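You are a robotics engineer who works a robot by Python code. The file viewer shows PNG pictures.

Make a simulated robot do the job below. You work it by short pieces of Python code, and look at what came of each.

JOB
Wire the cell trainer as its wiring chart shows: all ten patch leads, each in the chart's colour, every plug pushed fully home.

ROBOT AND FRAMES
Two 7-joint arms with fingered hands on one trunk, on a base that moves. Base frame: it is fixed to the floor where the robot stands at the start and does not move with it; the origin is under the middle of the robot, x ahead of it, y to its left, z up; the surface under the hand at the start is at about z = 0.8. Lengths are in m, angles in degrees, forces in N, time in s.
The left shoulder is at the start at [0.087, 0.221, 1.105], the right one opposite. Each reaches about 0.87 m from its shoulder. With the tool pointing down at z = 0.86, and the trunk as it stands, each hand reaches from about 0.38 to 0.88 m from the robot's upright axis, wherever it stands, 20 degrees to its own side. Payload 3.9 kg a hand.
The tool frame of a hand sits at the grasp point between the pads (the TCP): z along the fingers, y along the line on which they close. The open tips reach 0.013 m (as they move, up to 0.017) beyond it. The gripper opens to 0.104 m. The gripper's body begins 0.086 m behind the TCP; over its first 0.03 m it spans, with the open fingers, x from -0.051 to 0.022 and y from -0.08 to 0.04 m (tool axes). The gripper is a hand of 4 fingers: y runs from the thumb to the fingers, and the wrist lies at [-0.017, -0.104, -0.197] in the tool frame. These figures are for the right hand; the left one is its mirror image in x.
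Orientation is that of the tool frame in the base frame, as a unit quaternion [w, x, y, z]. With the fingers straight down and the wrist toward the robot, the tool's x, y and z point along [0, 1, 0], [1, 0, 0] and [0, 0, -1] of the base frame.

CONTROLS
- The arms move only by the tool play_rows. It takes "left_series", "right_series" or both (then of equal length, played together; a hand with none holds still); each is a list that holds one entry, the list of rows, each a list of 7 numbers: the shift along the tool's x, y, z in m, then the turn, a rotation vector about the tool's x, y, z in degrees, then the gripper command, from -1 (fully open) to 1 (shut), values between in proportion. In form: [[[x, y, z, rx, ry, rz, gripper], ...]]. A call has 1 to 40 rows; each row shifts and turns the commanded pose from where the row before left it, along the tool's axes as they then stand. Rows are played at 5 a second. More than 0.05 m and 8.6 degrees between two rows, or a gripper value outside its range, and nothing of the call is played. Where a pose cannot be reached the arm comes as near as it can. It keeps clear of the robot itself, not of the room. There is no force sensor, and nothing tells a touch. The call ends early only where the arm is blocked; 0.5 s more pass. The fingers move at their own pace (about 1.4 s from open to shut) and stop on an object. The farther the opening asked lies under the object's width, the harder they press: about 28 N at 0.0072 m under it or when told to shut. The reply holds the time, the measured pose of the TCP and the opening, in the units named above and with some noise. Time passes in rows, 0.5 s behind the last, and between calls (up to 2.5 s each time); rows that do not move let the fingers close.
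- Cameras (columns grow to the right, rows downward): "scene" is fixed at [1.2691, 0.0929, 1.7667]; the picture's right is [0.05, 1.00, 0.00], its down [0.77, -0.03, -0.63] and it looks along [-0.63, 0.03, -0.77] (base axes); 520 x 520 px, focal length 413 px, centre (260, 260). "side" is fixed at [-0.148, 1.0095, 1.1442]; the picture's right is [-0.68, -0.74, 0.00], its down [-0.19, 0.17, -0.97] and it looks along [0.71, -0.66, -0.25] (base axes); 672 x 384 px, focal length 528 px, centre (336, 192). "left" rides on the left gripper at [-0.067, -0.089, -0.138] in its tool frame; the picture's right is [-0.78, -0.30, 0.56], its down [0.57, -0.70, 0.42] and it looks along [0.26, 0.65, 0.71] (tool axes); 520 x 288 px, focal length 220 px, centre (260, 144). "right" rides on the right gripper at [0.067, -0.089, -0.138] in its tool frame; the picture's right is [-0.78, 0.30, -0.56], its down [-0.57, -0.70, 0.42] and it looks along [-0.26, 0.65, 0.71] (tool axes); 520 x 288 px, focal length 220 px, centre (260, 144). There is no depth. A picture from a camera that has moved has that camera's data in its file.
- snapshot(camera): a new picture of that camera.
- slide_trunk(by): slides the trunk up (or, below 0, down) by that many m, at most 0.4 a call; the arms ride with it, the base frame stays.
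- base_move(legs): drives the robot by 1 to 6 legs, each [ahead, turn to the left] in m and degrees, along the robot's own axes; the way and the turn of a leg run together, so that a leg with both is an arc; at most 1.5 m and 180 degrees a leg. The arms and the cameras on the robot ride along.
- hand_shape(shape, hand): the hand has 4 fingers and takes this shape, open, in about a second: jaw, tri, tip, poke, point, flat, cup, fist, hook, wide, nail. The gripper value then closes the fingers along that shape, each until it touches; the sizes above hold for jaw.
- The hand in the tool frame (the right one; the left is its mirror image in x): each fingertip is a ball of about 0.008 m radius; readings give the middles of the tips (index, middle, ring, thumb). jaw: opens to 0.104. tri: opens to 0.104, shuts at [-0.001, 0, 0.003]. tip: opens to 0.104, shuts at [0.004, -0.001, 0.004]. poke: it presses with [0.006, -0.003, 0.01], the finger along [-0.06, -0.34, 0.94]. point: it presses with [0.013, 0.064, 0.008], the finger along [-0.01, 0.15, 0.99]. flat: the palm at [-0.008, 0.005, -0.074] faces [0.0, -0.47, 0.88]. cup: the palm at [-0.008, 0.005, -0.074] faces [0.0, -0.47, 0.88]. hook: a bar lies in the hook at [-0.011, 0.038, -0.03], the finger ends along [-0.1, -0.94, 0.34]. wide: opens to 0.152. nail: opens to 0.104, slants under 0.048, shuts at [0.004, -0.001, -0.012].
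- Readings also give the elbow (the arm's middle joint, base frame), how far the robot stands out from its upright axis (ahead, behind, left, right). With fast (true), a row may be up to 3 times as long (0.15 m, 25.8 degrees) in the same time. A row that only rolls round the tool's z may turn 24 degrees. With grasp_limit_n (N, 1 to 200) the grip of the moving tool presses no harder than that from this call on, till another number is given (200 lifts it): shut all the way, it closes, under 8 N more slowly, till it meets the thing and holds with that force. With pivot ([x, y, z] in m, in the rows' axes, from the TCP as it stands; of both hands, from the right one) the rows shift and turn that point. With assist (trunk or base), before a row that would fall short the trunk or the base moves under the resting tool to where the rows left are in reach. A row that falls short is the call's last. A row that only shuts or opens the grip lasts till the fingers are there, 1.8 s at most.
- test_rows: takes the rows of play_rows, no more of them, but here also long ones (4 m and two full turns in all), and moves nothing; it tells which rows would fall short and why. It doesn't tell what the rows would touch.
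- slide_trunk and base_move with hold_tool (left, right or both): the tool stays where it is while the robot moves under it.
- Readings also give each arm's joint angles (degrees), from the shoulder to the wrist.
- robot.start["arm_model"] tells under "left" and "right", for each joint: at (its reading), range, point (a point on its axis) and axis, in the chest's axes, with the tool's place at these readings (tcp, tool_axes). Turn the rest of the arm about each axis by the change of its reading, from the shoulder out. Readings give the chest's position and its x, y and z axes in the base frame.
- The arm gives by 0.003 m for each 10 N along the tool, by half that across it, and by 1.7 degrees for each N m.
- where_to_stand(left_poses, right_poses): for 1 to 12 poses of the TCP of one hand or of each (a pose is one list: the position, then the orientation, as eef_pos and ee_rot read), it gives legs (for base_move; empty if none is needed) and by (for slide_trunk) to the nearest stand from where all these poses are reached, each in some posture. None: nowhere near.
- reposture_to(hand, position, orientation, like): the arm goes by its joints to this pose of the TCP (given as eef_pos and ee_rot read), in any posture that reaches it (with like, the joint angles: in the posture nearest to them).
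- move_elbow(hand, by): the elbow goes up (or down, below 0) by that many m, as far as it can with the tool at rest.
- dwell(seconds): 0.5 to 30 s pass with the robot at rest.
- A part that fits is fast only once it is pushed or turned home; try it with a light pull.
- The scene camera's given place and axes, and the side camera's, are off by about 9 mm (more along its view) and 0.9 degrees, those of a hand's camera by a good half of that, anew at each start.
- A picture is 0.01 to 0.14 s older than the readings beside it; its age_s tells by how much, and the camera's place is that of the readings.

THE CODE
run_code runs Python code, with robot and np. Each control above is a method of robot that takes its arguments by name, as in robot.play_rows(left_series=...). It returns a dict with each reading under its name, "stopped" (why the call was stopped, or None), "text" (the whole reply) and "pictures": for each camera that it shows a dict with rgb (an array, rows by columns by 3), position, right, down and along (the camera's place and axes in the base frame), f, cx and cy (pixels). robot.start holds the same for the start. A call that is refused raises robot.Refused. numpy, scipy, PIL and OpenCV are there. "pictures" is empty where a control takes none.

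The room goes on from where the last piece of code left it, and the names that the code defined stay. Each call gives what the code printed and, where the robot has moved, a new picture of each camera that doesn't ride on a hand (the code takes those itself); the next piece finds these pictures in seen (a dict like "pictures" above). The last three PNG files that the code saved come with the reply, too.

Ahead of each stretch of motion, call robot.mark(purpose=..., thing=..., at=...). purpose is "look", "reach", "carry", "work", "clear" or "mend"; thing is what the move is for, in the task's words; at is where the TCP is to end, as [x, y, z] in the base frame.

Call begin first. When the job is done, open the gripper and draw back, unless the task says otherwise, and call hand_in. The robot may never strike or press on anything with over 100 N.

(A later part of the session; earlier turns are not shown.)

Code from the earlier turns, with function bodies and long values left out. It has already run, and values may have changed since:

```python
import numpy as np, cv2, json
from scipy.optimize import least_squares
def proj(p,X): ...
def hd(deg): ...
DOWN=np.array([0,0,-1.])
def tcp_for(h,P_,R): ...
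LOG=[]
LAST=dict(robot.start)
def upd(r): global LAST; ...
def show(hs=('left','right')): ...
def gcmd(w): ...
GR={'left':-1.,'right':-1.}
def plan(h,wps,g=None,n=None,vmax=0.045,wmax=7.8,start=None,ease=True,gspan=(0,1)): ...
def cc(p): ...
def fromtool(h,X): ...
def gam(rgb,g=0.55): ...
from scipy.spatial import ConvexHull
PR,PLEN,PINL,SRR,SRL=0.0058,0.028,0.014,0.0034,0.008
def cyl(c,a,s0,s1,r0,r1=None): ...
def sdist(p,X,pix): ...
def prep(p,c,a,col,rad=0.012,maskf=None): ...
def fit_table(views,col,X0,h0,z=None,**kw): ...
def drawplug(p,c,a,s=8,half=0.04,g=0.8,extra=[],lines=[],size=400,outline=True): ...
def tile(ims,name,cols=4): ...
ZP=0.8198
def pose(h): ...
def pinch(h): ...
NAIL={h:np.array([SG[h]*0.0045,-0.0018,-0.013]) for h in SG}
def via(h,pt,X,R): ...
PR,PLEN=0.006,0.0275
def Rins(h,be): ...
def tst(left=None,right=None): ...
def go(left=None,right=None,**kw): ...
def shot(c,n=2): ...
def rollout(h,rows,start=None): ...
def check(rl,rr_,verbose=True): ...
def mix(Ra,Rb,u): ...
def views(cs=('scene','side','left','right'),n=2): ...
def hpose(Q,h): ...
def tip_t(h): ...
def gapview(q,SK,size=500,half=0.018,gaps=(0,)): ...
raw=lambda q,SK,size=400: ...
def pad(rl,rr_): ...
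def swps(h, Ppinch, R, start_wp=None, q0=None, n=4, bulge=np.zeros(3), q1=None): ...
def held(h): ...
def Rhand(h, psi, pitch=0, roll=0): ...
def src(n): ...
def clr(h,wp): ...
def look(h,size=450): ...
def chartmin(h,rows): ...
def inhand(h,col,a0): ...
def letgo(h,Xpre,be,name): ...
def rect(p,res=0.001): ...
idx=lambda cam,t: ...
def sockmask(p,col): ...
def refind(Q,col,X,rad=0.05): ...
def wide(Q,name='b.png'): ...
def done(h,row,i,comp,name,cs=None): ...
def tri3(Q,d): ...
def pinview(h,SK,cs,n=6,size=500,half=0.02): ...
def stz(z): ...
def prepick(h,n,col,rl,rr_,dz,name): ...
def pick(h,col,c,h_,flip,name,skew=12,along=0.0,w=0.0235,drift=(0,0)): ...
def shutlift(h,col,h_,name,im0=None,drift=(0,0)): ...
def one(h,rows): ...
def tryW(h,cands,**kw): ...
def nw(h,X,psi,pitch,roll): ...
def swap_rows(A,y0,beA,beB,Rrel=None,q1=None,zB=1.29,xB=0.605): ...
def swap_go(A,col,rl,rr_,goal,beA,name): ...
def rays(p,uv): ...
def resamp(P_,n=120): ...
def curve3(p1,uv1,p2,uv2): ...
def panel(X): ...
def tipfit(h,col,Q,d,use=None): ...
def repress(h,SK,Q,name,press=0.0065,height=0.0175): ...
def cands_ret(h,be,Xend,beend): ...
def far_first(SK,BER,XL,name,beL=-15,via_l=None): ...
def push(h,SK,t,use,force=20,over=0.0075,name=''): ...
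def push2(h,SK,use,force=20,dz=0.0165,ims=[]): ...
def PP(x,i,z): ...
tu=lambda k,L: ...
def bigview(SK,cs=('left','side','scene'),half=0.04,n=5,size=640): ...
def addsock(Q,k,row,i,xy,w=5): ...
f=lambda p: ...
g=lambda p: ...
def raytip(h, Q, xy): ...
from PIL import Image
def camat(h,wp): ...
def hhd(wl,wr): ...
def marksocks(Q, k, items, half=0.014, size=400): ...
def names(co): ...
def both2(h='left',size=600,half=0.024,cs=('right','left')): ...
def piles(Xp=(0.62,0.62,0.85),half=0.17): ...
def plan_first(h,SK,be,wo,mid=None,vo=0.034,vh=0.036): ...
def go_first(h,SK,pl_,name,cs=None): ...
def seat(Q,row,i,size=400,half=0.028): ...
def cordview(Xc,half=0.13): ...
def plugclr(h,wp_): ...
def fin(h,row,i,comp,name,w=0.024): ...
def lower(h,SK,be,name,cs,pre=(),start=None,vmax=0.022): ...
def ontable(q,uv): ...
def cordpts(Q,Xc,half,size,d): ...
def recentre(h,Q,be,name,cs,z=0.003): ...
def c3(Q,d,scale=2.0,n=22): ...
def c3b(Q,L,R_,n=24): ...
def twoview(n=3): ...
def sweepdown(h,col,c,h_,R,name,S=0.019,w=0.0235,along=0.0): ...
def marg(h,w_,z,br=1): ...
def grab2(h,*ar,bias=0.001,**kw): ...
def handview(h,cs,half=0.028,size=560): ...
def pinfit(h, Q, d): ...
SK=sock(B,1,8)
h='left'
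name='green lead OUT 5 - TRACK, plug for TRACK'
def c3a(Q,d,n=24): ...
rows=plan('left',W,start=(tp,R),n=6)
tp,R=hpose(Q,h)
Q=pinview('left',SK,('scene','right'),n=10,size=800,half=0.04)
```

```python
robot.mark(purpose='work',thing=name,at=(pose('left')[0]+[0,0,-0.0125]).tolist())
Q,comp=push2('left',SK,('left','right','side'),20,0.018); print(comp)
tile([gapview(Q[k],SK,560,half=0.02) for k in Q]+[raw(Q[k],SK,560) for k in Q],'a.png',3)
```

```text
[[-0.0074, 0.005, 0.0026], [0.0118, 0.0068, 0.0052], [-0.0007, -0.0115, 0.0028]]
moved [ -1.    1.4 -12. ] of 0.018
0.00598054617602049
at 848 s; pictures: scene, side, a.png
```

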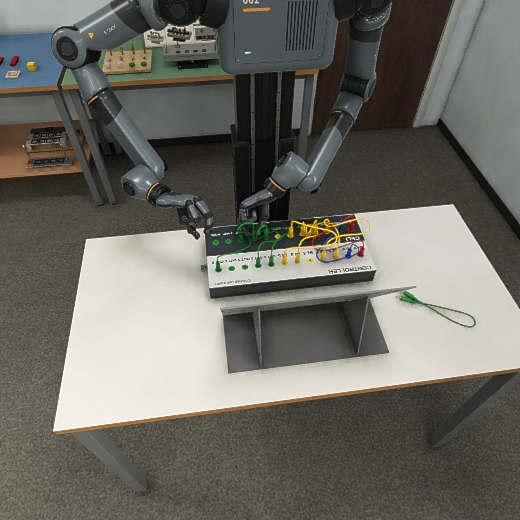

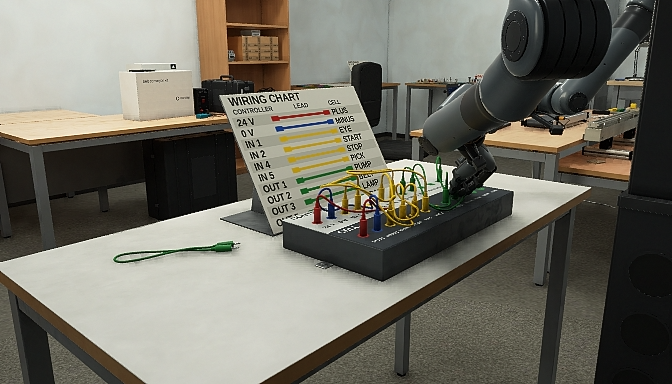

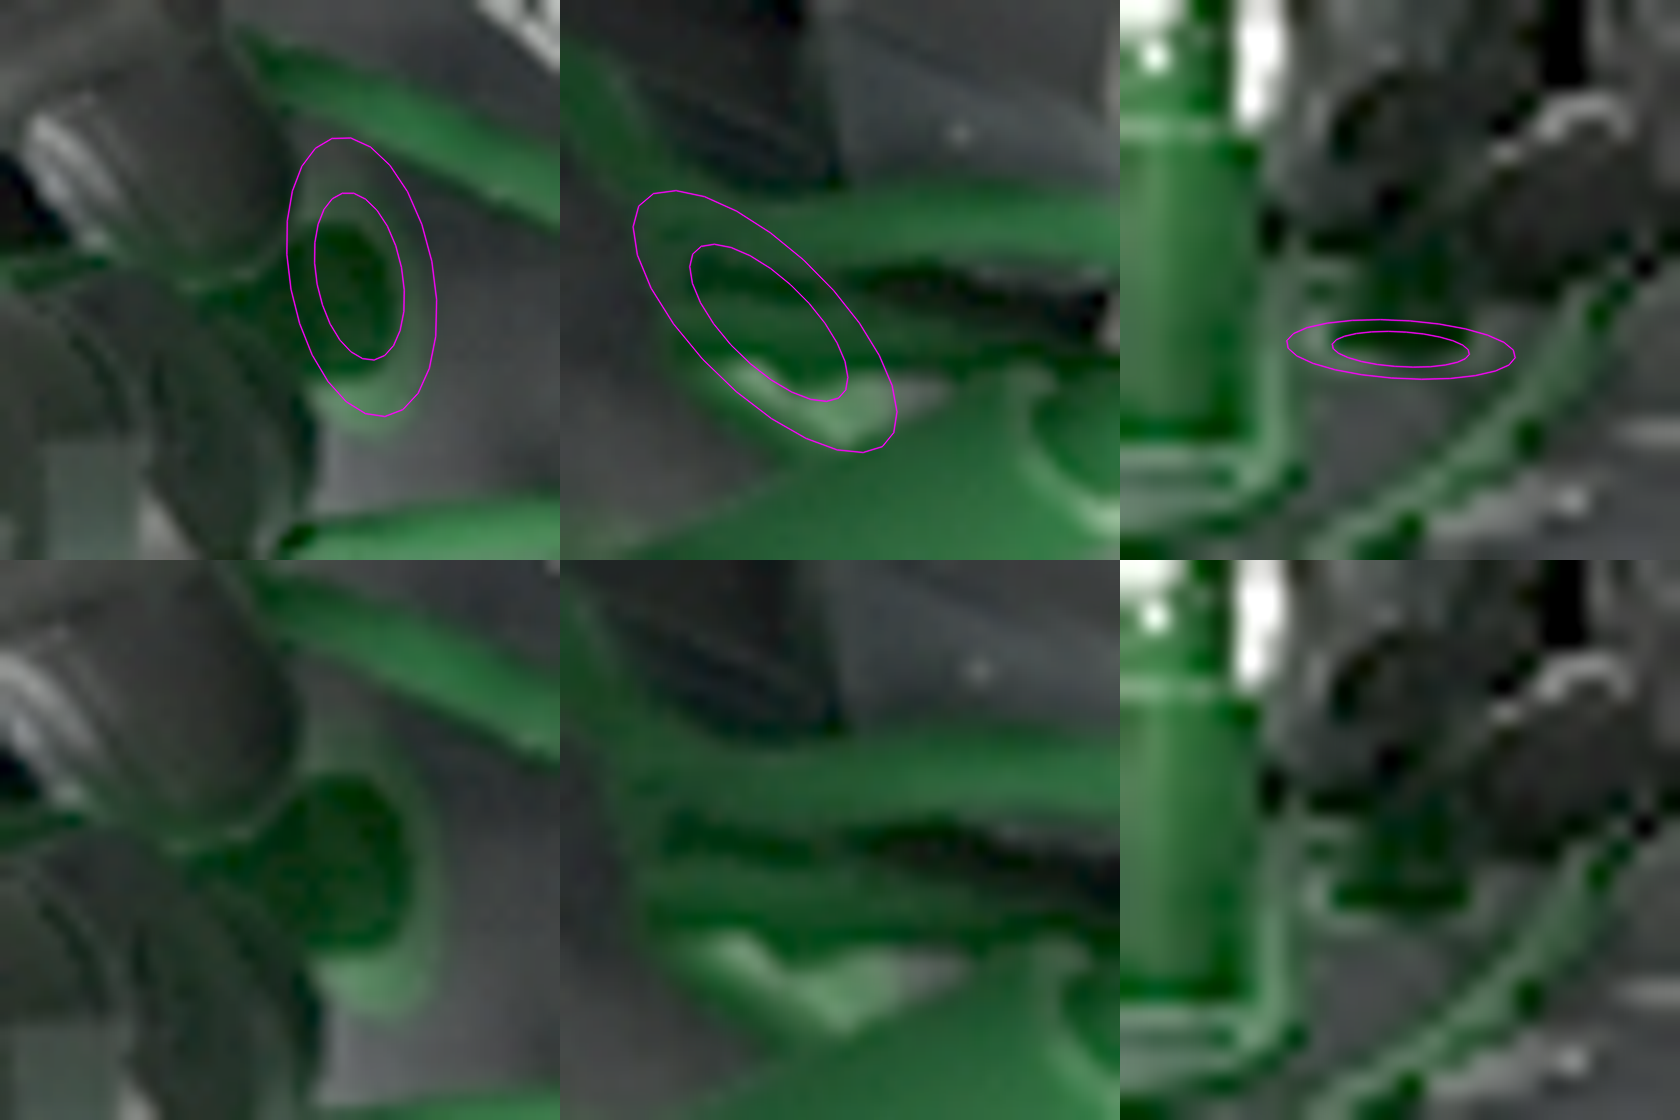

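```python
Q=fin('left',1,8,comp-0.0008,name,0.021)
Q2=views(('right','side','scene'),n=4); tile([drawplug(Q2[k],SK+[0,0,0.02],DOWN,half=0.06,g=0.6,size=560,outline=False) for k in Q2],'b.png')
```

```text
rose [-2.1 -0.3  1. ] 0.025
t 850.3 stand [0.1452 0.1718 5.5778 1.4421]
left pinch [0.4343 0.1122 0.8738] a [-0.178  0.145 -0.973] n [ 0.952 -0.224 -0.207] w 0.025 q [ -19.   14.  -41.   93. -143.   35.   68.]
right pinch [ 0.521  -0.0237  0.9725] a [-0.146  0.616 -0.774] n [ 0.983  0.002 -0.184] w 0.0251 q [-18.  70. -53. 106.  29.  42. -26.]
at 850 s; pictures: scene, side, a.png, b.png
```

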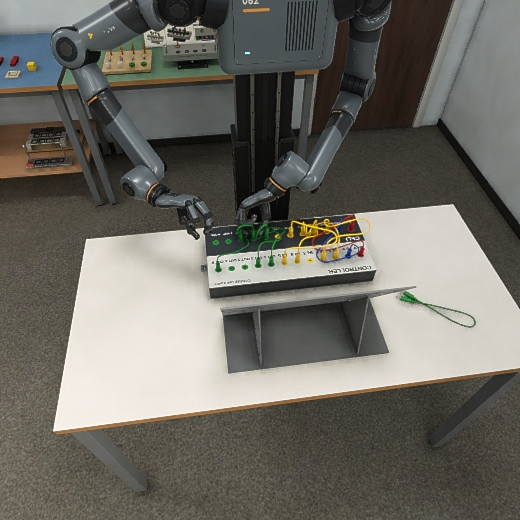

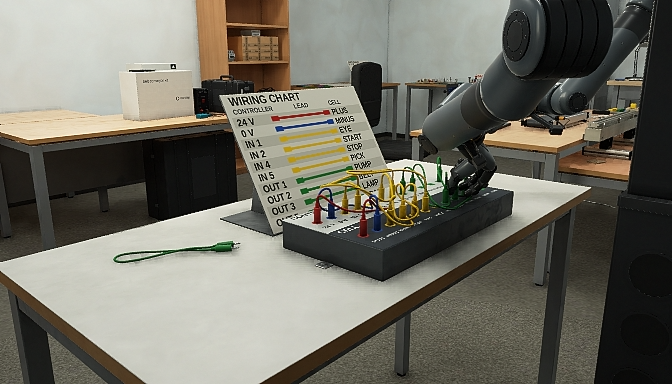

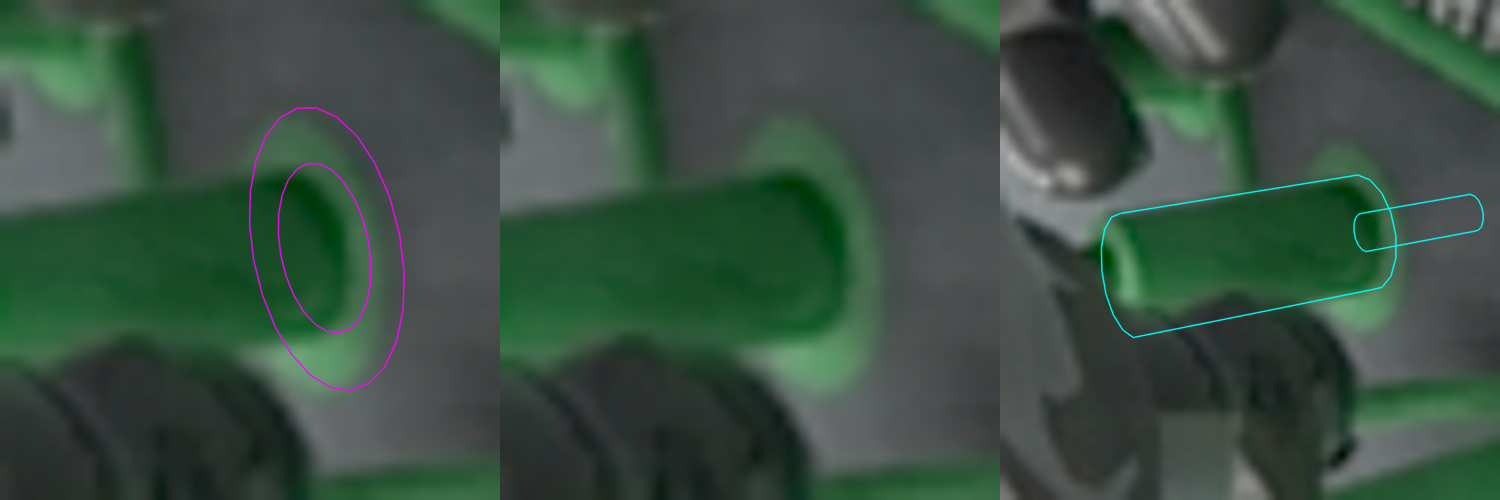

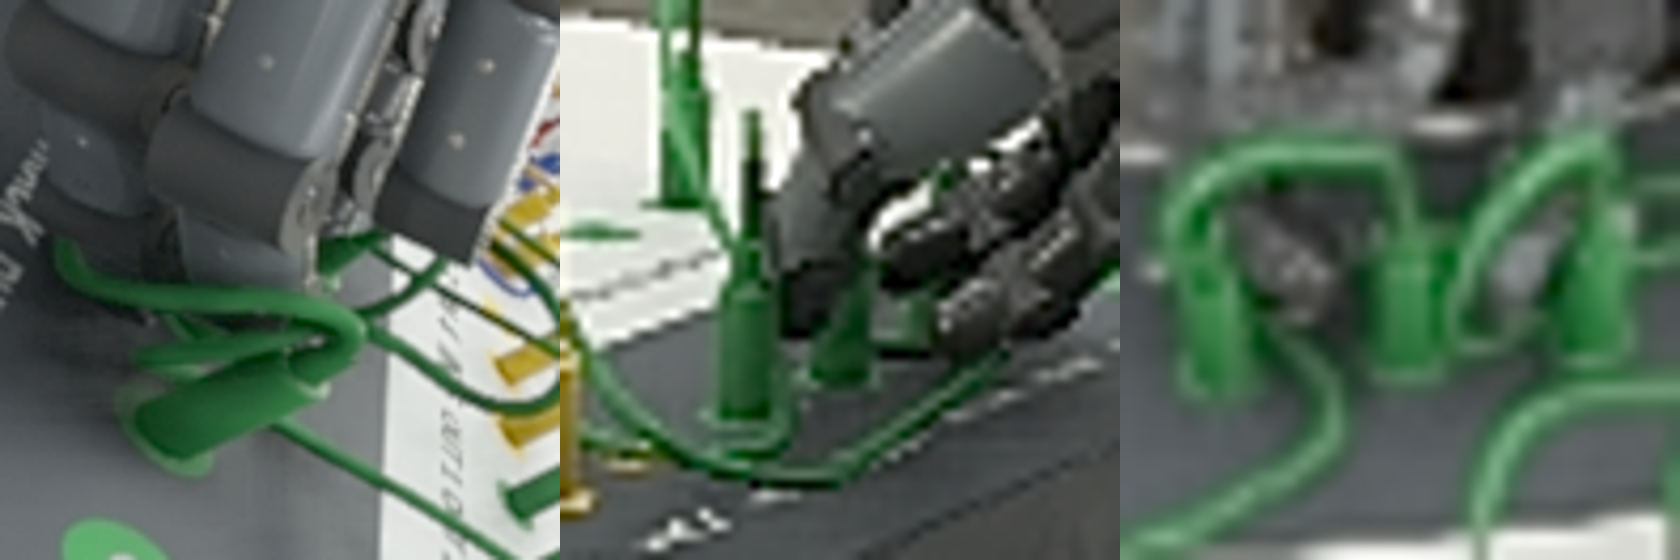

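```python
Q=views(('scene','side'),n=12)
tile([drawplug(Q[k],np.array([0.645,0.565,0.807]),DOWN,half=hf,g=0.8,size=760,outline=False) for hf in (0.06,0.2) for k in Q],'a.png',2)
```

```text
at 850 s; pictures: a.png
```

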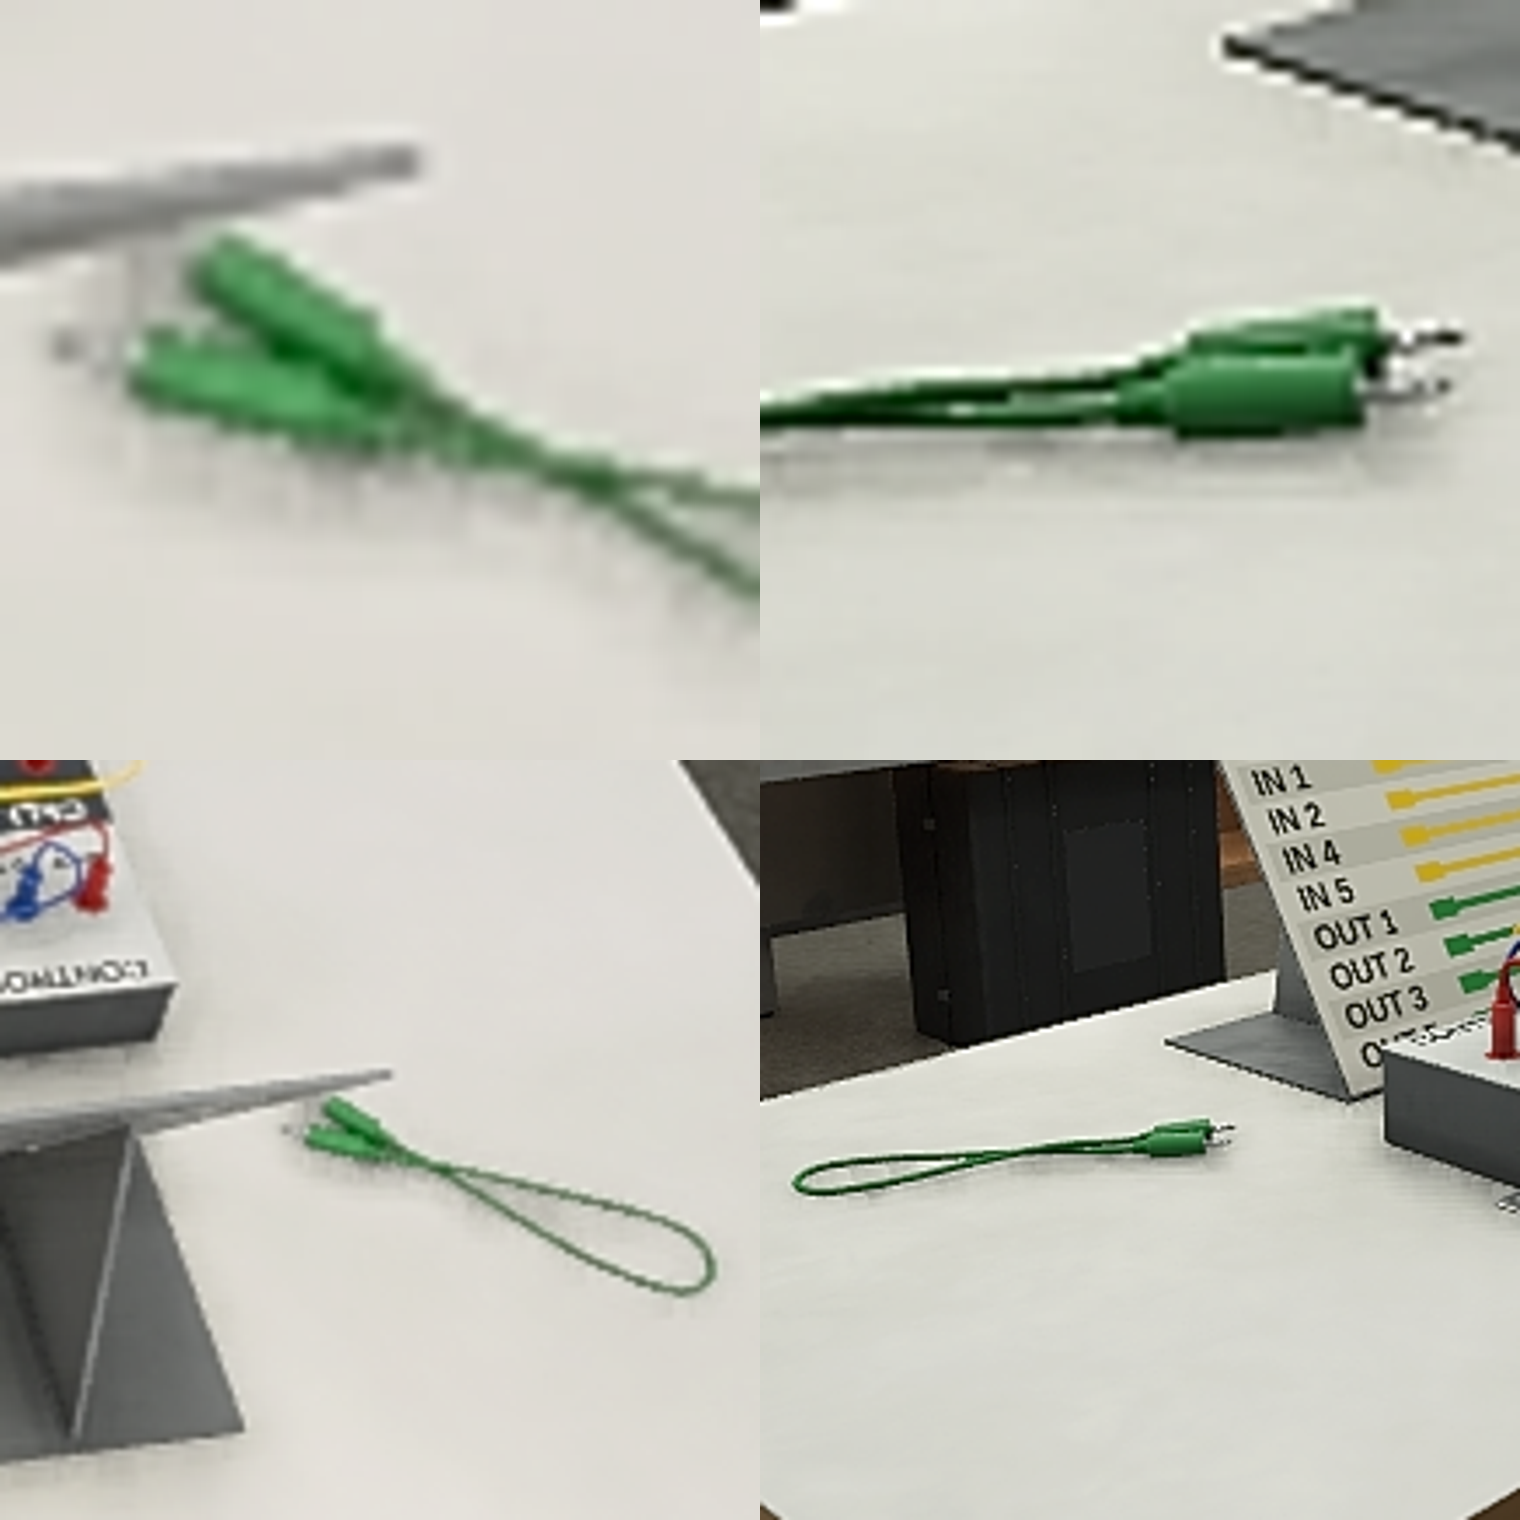

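```python
seen_=set()
for L_ in LOG:
    for h_ in ('left','right'):
        if L_.get(h_+'_shape')=='nail' or 'nail' in str(L_.get(h_+'_shape')):
            w=round(L_[h_+'_width'],3)
            if (h_,w) not in seen_ and w>0.02:
                seen_.add((h_,w)); print(h_,w,np.array(L_[h_+'_fingertips']).tolist())
def fit2(views,col,x0,z=None,wd=0.3):
    z=ZP if z is None else z
    f=lambda x:[(np.array([x0[3*j]+x[3*j]/1000,x0[3*j+1]+x[3*j+1]/1000,z]),hd(x0[3*j+2]+x[3*j+2]*2)) for j in (0,1)]
    return f
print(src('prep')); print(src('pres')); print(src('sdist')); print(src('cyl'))
```

```text
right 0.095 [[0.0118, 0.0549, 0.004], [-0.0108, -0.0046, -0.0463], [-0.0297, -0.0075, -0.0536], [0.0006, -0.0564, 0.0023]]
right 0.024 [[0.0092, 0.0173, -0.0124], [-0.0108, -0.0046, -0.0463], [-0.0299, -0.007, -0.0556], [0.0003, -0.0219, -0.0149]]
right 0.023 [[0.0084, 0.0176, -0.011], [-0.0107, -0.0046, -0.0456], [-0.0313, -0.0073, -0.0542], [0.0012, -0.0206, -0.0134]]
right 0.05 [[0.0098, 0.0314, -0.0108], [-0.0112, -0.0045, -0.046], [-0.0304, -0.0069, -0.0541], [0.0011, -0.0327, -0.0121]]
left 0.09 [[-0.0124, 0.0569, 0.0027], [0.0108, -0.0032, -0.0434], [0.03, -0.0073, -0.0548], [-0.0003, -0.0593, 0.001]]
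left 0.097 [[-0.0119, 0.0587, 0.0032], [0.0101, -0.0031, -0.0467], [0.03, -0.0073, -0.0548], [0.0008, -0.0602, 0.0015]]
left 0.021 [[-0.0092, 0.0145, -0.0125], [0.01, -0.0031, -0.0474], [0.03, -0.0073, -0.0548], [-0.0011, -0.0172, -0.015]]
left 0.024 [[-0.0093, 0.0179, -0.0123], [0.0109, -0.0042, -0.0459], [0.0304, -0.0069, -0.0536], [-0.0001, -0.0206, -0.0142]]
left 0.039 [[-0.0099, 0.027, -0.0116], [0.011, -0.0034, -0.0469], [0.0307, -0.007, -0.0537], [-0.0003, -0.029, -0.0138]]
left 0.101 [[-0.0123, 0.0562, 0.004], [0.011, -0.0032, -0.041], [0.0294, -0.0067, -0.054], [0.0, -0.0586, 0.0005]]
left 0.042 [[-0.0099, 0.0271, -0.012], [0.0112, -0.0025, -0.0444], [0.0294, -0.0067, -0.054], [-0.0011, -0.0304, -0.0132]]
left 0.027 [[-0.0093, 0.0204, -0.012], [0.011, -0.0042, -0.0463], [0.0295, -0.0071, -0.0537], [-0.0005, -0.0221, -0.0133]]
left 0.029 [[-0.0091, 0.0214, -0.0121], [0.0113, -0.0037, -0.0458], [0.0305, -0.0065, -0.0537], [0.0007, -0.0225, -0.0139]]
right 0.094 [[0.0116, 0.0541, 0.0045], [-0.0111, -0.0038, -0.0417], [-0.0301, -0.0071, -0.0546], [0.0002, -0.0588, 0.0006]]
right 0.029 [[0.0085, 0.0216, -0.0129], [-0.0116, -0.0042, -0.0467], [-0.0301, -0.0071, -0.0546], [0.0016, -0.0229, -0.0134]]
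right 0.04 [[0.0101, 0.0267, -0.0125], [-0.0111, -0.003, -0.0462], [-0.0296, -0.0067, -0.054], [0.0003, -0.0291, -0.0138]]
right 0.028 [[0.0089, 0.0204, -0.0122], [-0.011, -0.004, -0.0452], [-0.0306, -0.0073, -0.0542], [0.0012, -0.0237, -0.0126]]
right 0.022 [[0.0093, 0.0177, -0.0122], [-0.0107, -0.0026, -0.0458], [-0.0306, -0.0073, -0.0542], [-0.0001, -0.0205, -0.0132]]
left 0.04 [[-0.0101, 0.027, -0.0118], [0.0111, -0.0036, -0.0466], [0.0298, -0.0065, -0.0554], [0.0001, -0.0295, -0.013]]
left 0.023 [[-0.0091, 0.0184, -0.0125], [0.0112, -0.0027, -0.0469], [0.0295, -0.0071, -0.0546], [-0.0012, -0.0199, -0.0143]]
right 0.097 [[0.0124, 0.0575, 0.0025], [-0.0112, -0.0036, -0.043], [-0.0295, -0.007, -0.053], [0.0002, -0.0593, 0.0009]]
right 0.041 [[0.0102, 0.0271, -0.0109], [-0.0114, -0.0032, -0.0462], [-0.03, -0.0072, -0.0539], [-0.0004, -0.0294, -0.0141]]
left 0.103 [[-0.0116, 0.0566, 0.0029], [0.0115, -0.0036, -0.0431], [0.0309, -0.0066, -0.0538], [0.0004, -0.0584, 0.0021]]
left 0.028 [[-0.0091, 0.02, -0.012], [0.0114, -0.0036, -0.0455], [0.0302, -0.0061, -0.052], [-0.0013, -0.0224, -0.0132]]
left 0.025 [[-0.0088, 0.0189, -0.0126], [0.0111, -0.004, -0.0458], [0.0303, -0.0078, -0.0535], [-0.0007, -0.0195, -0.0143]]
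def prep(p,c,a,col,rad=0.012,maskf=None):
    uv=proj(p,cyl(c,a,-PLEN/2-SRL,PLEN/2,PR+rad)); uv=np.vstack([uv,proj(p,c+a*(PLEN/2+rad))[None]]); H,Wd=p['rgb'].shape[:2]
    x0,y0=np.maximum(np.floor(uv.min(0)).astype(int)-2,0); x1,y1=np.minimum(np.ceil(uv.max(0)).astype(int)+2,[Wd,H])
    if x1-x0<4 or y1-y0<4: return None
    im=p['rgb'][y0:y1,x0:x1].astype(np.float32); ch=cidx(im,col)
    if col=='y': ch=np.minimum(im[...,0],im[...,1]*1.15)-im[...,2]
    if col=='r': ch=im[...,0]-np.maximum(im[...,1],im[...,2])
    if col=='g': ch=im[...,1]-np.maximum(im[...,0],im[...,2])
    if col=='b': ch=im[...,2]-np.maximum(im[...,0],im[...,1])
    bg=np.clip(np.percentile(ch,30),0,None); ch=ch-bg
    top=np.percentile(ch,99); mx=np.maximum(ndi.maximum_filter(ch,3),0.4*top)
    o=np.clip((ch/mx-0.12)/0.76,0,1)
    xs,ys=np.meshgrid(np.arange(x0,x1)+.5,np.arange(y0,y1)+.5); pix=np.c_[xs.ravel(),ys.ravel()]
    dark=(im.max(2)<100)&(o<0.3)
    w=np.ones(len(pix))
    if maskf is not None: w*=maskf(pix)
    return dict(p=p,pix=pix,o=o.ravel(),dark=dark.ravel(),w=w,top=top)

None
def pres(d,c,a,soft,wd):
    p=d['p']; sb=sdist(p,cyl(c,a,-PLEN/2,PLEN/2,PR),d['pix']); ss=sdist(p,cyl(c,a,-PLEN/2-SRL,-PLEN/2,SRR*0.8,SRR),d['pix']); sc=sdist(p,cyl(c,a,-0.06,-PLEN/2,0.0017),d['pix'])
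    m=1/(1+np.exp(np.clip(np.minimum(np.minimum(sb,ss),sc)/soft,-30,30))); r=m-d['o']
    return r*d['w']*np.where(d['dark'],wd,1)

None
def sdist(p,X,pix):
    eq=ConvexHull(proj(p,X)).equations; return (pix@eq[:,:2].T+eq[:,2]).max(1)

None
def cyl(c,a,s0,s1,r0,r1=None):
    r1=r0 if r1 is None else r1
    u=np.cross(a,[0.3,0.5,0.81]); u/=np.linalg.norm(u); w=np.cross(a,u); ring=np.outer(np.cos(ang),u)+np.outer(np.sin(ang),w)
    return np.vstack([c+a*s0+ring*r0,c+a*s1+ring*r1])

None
at 850 s; pictures: none, as the robot has not moved
```

```python
def fit2(vs,col,P2,wd=0.3,softs=(1.0,0.5,0.35)):
    x=np.zeros(6)
    f=lambda x:[(np.array([P2[j][0][0]+x[3*j]/1000,P2[j][0][1]+x[3*j+1]/1000,ZP]),hd(P2[j][1]+x[3*j+2]*2)) for j in (0,1)]
    for soft in softs:
        (c1,a1),(c2,a2)=f(x); am=(a1+a2)/np.linalg.norm(a1+a2); ds=[prep(p,(c1+c2)/2,am,col,0.008+np.linalg.norm(c1-c2)/2+0.004) for p in vs]
        def rr(x):
            r=[]
            for d in ds:
                s=np.min([np.minimum(np.minimum(sdist(d['p'],cyl(c,a,-PLEN/2,PLEN/2,PR),d['pix']),sdist(d['p'],cyl(c,a,-PLEN/2-SRL,-PLEN/2,SRR*0.8,SRR),d['pix'])),sdist(d['p'],cyl(c,a,-0.045,-PLEN/2,0.0017),d['pix'])) for c,a in f(x)],0)
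                r.append((1/(1+np.exp(np.clip(s/soft,-30,30)))-d['o'])*np.where(d['dark'],wd,1))
            return np.concatenate(r)
        x=least_squares(rr,x,jac=lambda x:np.stack([(rr(x+0.05*e)-rr(x-0.05*e))/0.1 for e in np.eye(6)],1),max_nfev=15).x
    return [(f(x)[j][0],P2[j][1]+x[3*j+2]*2) for j in (0,1)]
def draw2(q,P2,half=0.045,size=600,g=0.7,extra=()):
    L=[cyl(c,hd(h_),-PLEN/2,PLEN/2,PR) for c,h_ in P2]+[cyl(c,hd(h_),PLEN/2,PLEN/2+PINL,0.002) for c,h_ in P2]
    L=[X[np.r_[ConvexHull(proj(q,X)).vertices,ConvexHull(proj(q,X)).vertices[0]]] for X in L]
    return drawplug(q,(P2[0][0]+P2[1][0])/2,DOWN,half=half,g=g,size=size,outline=False,lines=L,extra=list(extra))
P2=fit2(list(Q.values()),'g',[(np.array([0.632,0.553,ZP]),-124.),(np.array([0.647,0.548,ZP]),-100.)]); print(P2)
tile([draw2(Q[k],P2) for k in Q],'a.png')
for psi in (-60,-45,-34,-22,-10,5):
    Rr=Rhand('left',psi)
    wa=via('left',np.array([-0.012,0.057,0.0035]),[0.632,0.528,0.81],Rr); wb=via('left',NAIL['left'],[0.595,0.58,0.806],Rr)
    print(psi,[[marg('left',w_,z,br) for br in (1,)] for w_ in (wa,wb) for z in (1.44,1.38,1.34)][0::1],clr('left',wa))
```

```text
[(array([0.6296, 0.5538, 0.807 ]), np.float64(-133.7330313850021)), (array([0.6428, 0.5412, 0.807 ]), np.float64(-112.42761189235225))]
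-60 [[(8, [40, 38, -120, 23, 23, 50, 45])], [(37, [45, 58, -108, 53, 5, 39, 50])], [(45, [42, 65, -96, 60, -11, 39, 60])], [None], [(36, [43, 56, -108, 51, 8, 39, 47])], [(45, [43, 64, -102, 61, -2, 37, 54])]] (np.float64(0.073), 2)
-45 [[(37, [39, 52, -108, 52, 26, 28, 42])], [(50, [37, 64, -96, 67, 4, 24, 56])], [(57, [32, 70, -84, 72, -16, 25, 72])], [(27, [39, 46, -114, 43, 33, 33, 40])], [(45, [36, 61, -96, 61, 6, 26, 53])], [(53, [35, 68, -90, 69, -6, 25, 63])]] (np.float64(0.078), 2)
-34 [[(49, [33, 57, -96, 64, 33, 14, 35])], [(59, [28, 67, -84, 74, 0, 13, 63])], [(64, [26, 72, -78, 79, -19, 14, 81])], [(39, [38, 50, -108, 54, 46, 21, 31])], [(53, [32, 63, -90, 68, 12, 15, 53])], [(59, [30, 69, -84, 74, -5, 15, 69])]] (np.float64(0.08), 2)
-22 [[(54, [18, 56, -72, 70, 17, 2, 45])], [(59, [16, 65, -66, 75, -38, 7, 101])], [(60, [21, 73, -72, 83, -37, 5, 106])], [(50, [36, 54, -96, 66, 83, 8, -3])], [(60, [23, 64, -78, 76, 23, 2, 45])], [(63, [24, 70, -78, 80, -1, 3, 71])]] (np.float64(0.082), 2)
-10 [[(48, [11, 53, -60, 64, -56, 2, 119])], [(36, [-10, 24, 6, 78, -128, 42, 135])], [(30, [-11, 20, 12, 86, -133, 50, 138])], [(38, [13, 47, -60, 54, -20, 5, 81])], [(52, [16, 61, -66, 68, -42, 3, 113])], [(38, [22, 70, -72, 76, -56, 2, 134])]] (np.float64(0.083), 2)
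5 [[(20, [-9, 16, 6, 71, -143, 30, 152])], [(15, [-1, 54, -30, 87, -148, 29, -151])], [(18, [-5, 56, -24, 94, -146, 34, -153])], [(35, [0, 20, 6, 53, -127, 25, 136])], [(26, [17, 61, -54, 72, -137, 16, -145])], [(26, [17, 68, -54, 82, -138, 19, -140])]] (np.float64(0.082), 1)
at 850 s; pictures: a.png
```

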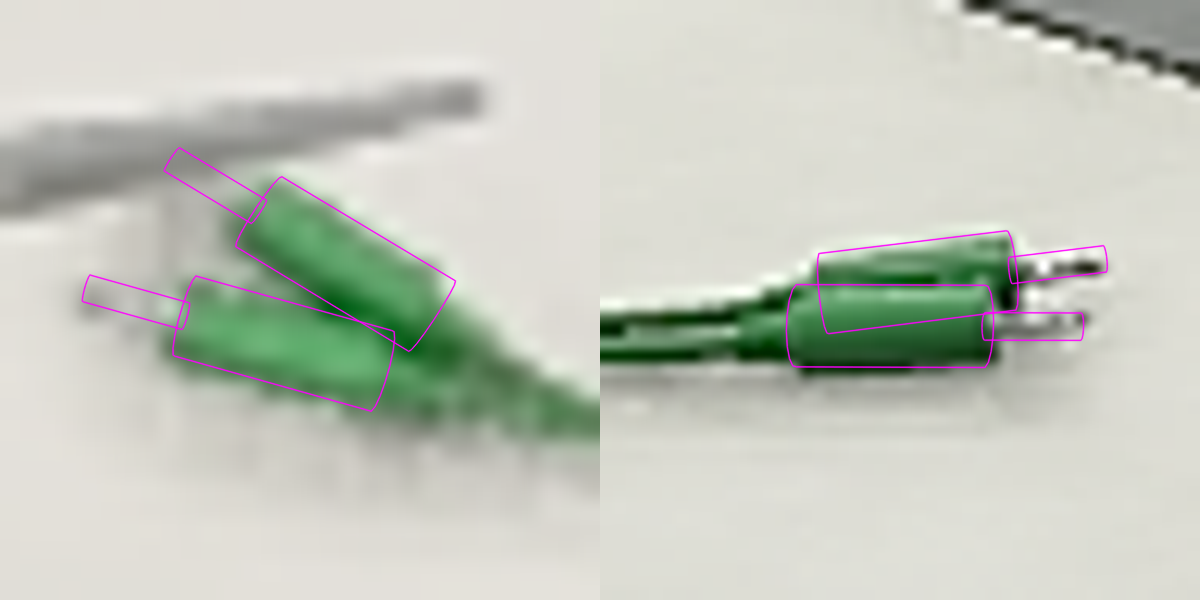

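```python
for i,L_ in enumerate(LOG):
    if 'nail' in str(L_.get('left_shape')) and L_['left_eef_pos'][2]<0.80+0.0 and L_['left_width']<0.02: print(i,L_['clock'],np.round(L_['left_eef_pos'],3),np.round(L_['left_joint angles']),L_['chest position'][2])
IDX=np.array([-0.012,0.057,0.0035])
c1,h1=P2[0]; PSI=-38
Rp=Rhand('left',PSI)
pre=via('left',IDX,c1+hd(h1)*0.012+hd(h1+90)*0.0115+[0,0,0.045],Rp)
P0=pinch('left'); R0=pose('left')[1]
print(R0[:,2].round(2))
w1=(P0-R0[:,2]*0.03,R0); w2=(P0-R0[:,2]*0.055+[0,0.003,0.04],R0); w3=(P0+[-0.035,0.05,0.16],R0)
Wj=swps('left',*pre,start_wp=w3,n=4,bulge=np.array([-0.02,0.02,0.09]))
wl=[w1,w2,w3]+Wj
for w_ in wl: print(w_[0].round(3),clr('left',w_),plugclr('left',w_)[0])
wait=(np.array([0.54,0.11,1.13]),Rins('right',25))
wr=[(pinch('right')+[0,0.02,0.1],mix(pose('right')[1],wait[1],0.4)),wait]
rl=plan('left',wl,vmax=0.042); rr_=plan('right',wr,n=16); print(len(rl))
rr_=[[0,0,0,0,0,0,GR['right']]]*7+rr_
rl,rr_=pad(rl,rr_); check(rl,rr_); print(tst(rl,rr_))
```

```text
55 156.8 [0.511 0.649 0.795] [  67.   47. -122.   53.  -98.   57.  -47.] 1.3358
85 240.7 [0.817 0.51  0.797] [ 50.  36. -91.  26. -15.  24. 128.] 1.3003
91 254.0 [0.813 0.532 0.798] [  71.   41. -131.   59.   36.  -16.  142.] 1.2989
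92 255.3 [0.792 0.534 0.796] [  66.   47. -120.   65.   31.  -22.  137.] 1.301
93 257.1 [0.779 0.58  0.797] [  68.   46. -121.   65.   39.  -32.  119.] 1.3007
96 261.8 [0.781 0.571 0.795] [  65.   49. -120.   63.   26.  -20.  113.] 1.3008
103 278.9 [0.771 0.538 0.794] [  58.   49. -111.   60.   13.   -7.  101.] 1.3176
198 545.7 [0.688 0.616 0.795] [ 25.  25. -37.  50.  -1. -67. 107.] 1.3726
228 620.8 [0.44  0.604 0.795] [-19.  42. -37.  82. -27. -42. 111.] 1.4423
282 772.5 [0.523 0.712 0.794] [  28.   47.  -36.   42. -137.   93.  -34.] 1.3416
[ 0.59 -0.07 -0.81]
left goal q [  9.  48. -36.  54. -65.  36.  90.]
[0.417 0.114 0.898] (np.float64(0.245), 0) (-0.0, 0, (1, 8))
[0.402 0.119 0.958] (np.float64(0.284), 0) (0.053, 0, (1, 8))
[0.399 0.162 1.034] (np.float64(0.32), 0) (0.123, 0, (1, 7))
[0.433 0.282 1.056] (np.float64(0.292), 0) (0.142, 0, (1, 3))
[0.477 0.392 1.033] (np.float64(0.233), 0) (0.125, 0, (0, 1))
[0.53  0.493 0.965] (np.float64(0.134), 1) (0.076, 0, (0, 0))
[0.594 0.583 0.851] (np.float64(0.096), 2) (0.143, 1, (0, 0))
19
rows 23 hand-hand min 0.094 env min 0.020 tcp dist 0.188..0.594 end 0.552
ok
at 850 s; pictures: scene, side
```

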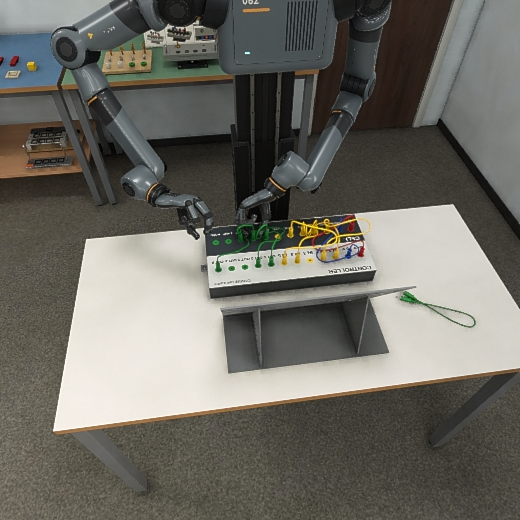

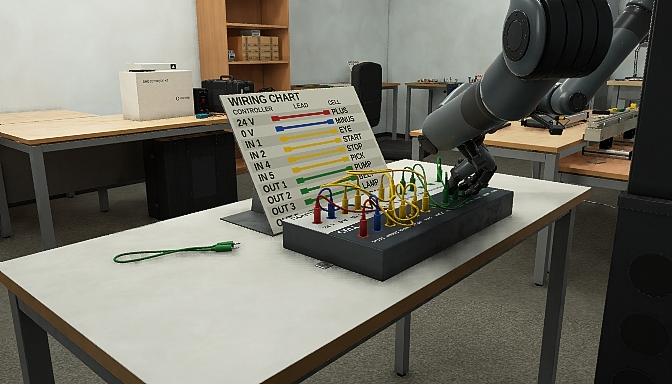

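```python
DZ=-0.06
pre=via('left',IDX,c1+hd(h1)*0.012+hd(h1+90)*0.0115+[0,0,0.04-DZ],Rp)
Wj=swps('left',*pre,start_wp=w3,n=4,bulge=np.array([-0.015,0.015,0.07]))
ra=plan('left',[w1,w2],n=5,ease=False); st_=rollout('left',ra)[-1]
rb=plan('left',[w3]+Wj,vmax=0.042,start=st_,g=-1,gspan=(0.15,0.8))
rl=ra+rb
wait=(np.array([0.54,0.11,1.14]),Rins('right',25))
wr=[(pinch('right')+[0,0.02,0.1],mix(pose('right')[1],wait[1],0.4)),wait]
rr_=[[0,0,0,0,0,0,GR['right']]]*8+plan('right',wr,n=len(rl)-8,g=gcmd(0.036))
check(rl,rr_); print(tst(rl,rr_),chartmin('left',rl))
name='green lead OUT 3 - LAMP'
robot.mark(purpose='reach',thing=name,at=(tcp_for('left',*pre)+[0,0,DZ]).tolist())
r=go(rl,rr_); upd(robot.hand_shape(shape='nail',hand='left')); GR['left']=-1
upd(robot.slide_trunk(by=DZ)); show(); print(LAST['left_fingertips'])
q=cc(shot('left',4)); P2h=fit2([q],'g',P2); print(P2h)
tile([draw2(q,P2h,half=0.05,extra=fromtool('left',LAST['left_fingertips'])[[0]]),np.array(Image.fromarray(gam(q['rgb'],0.7)).resize((1083,600)))],'a.png')
```

```text
left goal q [  5.  56. -32.  66. -71.  38. 102.]
rows 21 hand-hand min 0.094 env min 0.015 tcp dist 0.189..0.531 end 0.531
ok 0.105
t 857.8 stand [0.1465 0.1717 5.5778 1.3827]
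left pinch [0.5987 0.5822 0.8482] a [-0.458 -0.58  -0.674] n [ 0.413  0.532 -0.739] w 0.0948 q [   2.   17.   25.   68. -128.   70.   97.]
right pinch [0.5399 0.109  1.0805] a [ 0.003  0.001 -1.   ] n [0.904 0.428 0.003] w 0.035 q [ 16.  92. -66. 144.   5.  -5. -18.]
[[-0.0117, 0.0556, 0.0047], [0.0109, -0.0036, -0.0467], [0.0294, -0.0069, -0.0541], [-0.0005, -0.0595, 0.0006]]
[(array([0.6327, 0.5527, 0.807 ]), np.float64(-127.11428488005993)), (array([0.6457, 0.5399, 0.807 ]), np.float64(-111.68305009424266))]
at 861 s; pictures: scene, side, a.png
```

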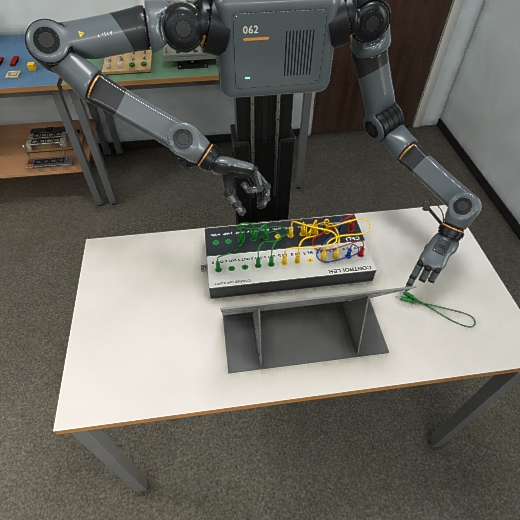

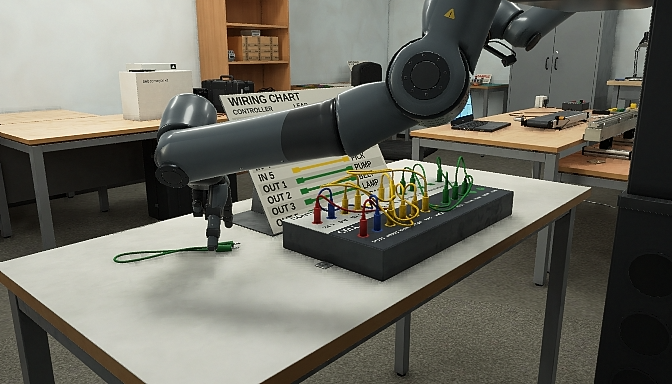

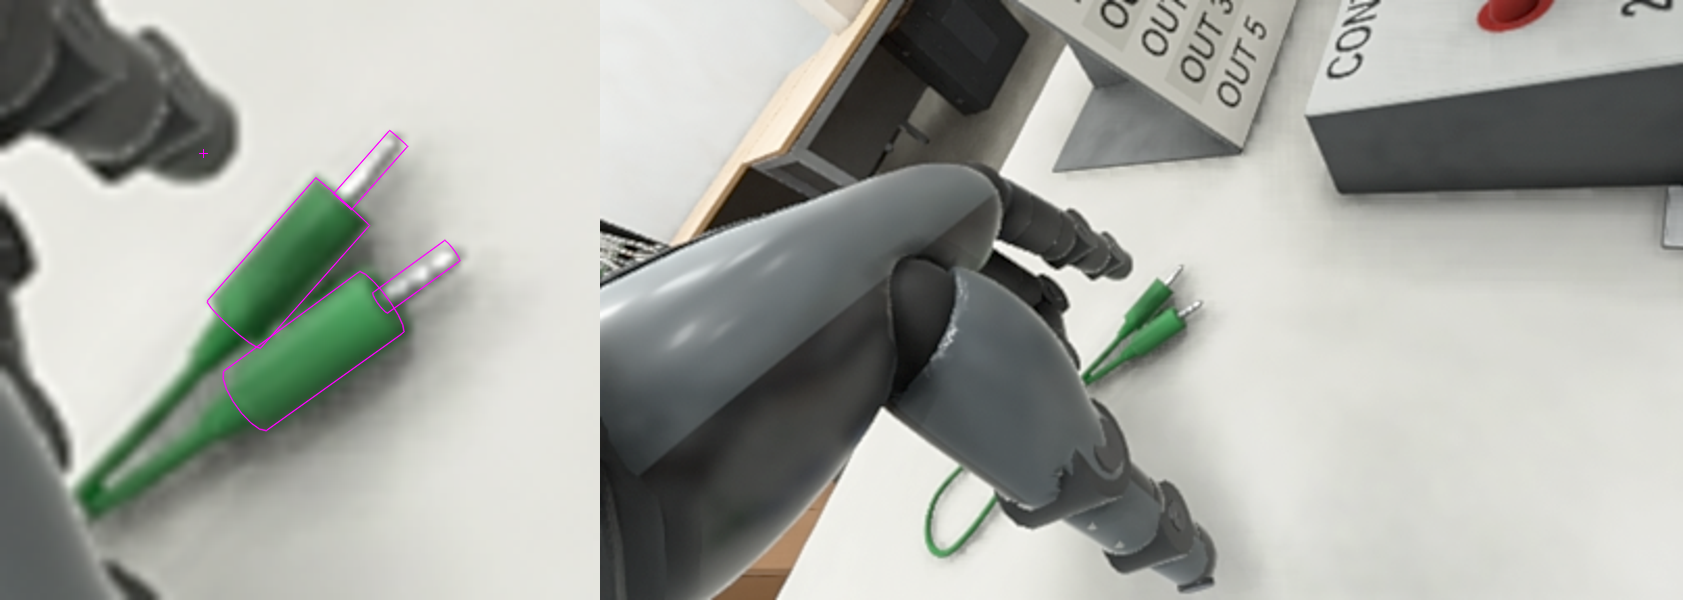

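```python
IDX=np.array(LAST['left_fingertips'][0]); c1,h1=P2h[0]; sd=hd(h1); ld=hd(h1-90)
def SL(s,l,z): X=c1+sd*s/1000+ld*l/1000; X[2]=0.801+z/1000; return X
Rp=pose('left')[1]; Rp=Rhand('left',-38)
def steps(h,pt,pts,R,start=None):
    rows=[]; st_=start
    for X in pts:
        rows+=plan(h,[via(h,pt,X,R)],n=1,start=st_,ease=False); st_=rollout(h,rows)[-1]
    return rows
pts=[SL(22,-12,34),SL(23,-11.5,22),SL(23,-11,13),SL(23,-10.5,9.7),SL(22.5,-6,9.5),SL(22,0,9.5),SL(21,6,9.5)]
rows=steps('left',IDX,pts,Rp); print(np.round(rows,4)[:,:6])
robot.mark(purpose='work',thing=name+': part the two plugs',at=rollout('left',rows)[-1][0].tolist())
r=go(left=rows); ft=fromtool('left',r['left_fingertips']); print(ft[[0,3]],pts[-1],r['left_fingertips'][0])
q=cc(shot('left',4)); P2b=fit2([q],'g',[(c1+ld*0.009,h1-12),P2h[1]]); print(P2b)
tile([draw2(q,P2b,half=0.05,extra=ft[[0]]),np.array(Image.fromarray(gam(q['rgb'],0.7)).resize((1083,600)))],'a.png')
```

```text
[[-0.0105  0.0028  0.0124 -0.2187 -0.3422 -0.0704]
 [-0.001  -0.0005  0.012  -0.     -0.      0.    ]
 [-0.     -0.0005  0.009   0.      0.      0.    ]
 [-0.     -0.0005  0.0033  0.      0.      0.    ]
 [ 0.0004 -0.0045  0.0002  0.      0.      0.    ]
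 [ 0.0004 -0.006   0.      0.      0.      0.    ]
 [ 0.0009 -0.006   0.      0.      0.      0.    ]]
[[0.6166 0.5372 0.8111]
 [0.5313 0.6193 0.8142]] [0.6153 0.5396 0.8105] [-0.0123, 0.0583, 0.003]
[(array([0.6297, 0.5579, 0.807 ]), np.float64(-139.2468769822645)), (array([0.6482, 0.5411, 0.807 ]), np.float64(-104.99973476066148))]
at 866 s; pictures: scene, side, a.png
```

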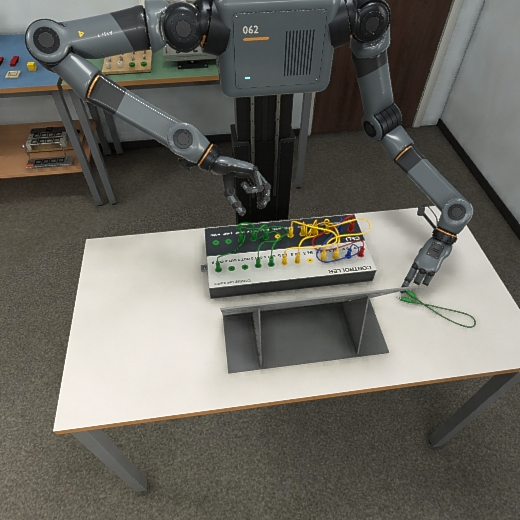

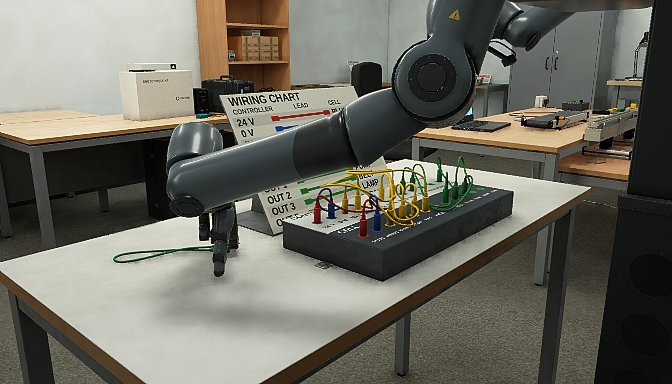

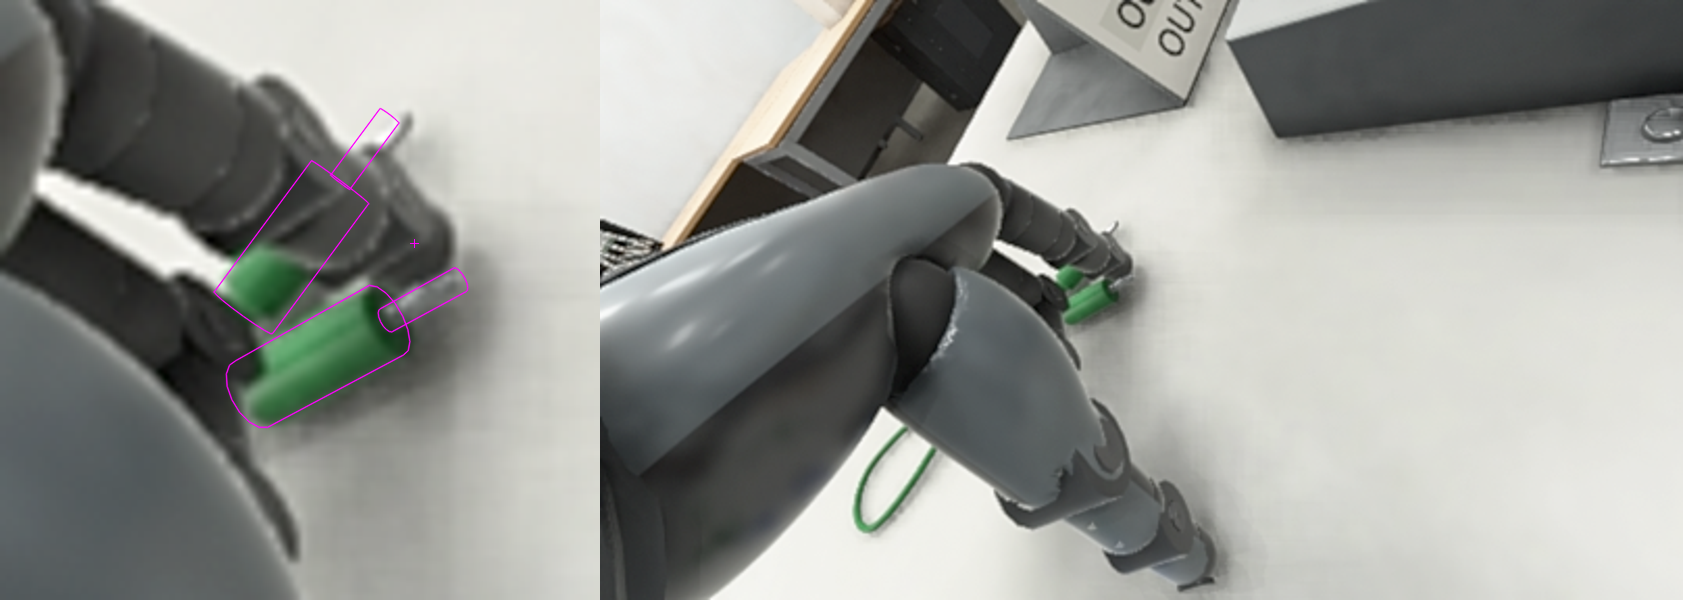

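```python
IDX=np.array([-0.0121,0.0575,0.0035]); c1,h1=P2b[0]; sd=hd(h1); ld=hd(h1-90)
pts=[SL(19,-12,9.7),SL(13,-14,9.7),SL(7,-12,9.5),SL(3.5,-5,9.5),SL(2,4,9.5),SL(0,13,9.5),SL(-2,22,9.5),SL(-3.5,28,9.5)]
rows=steps('left',IDX,pts,Rp)
robot.mark(purpose='work',thing=name+': part the two plugs',at=rollout('left',rows)[-1][0].tolist())
r=go(left=rows); ft=fromtool('left',r['left_fingertips']); print(ft[[0,3]],pts[-1],r['left_fingertips'][0])
q=cc(shot('left',4)); c,h_=fit_table([q],'g',SL(-4,41,6),h1-10,wd=0.15); print(c,h_)
Qs=views(('scene','side'),n=3)
tile([drawplug(q,c,hd(h_),half=0.05,size=450,g=0.6,extra=ft[[0]]),np.array(Image.fromarray(gam(q['rgb'],0.7)).resize((812,450)))],'a.png')
tile([drawplug(Qs[k],c,hd(h_),half=0.12,g=0.8,size=600) for k in Qs],'b.png')
```

```text
[[0.6132 0.5808 0.8109]
 [0.5273 0.6622 0.8131]] [0.614  0.5813 0.8105] [-0.0123, 0.0583, 0.003]
[0.6119 0.5938 0.807 ] -165.5666041217926
at 874 s; pictures: scene, side, a.png, b.png
```

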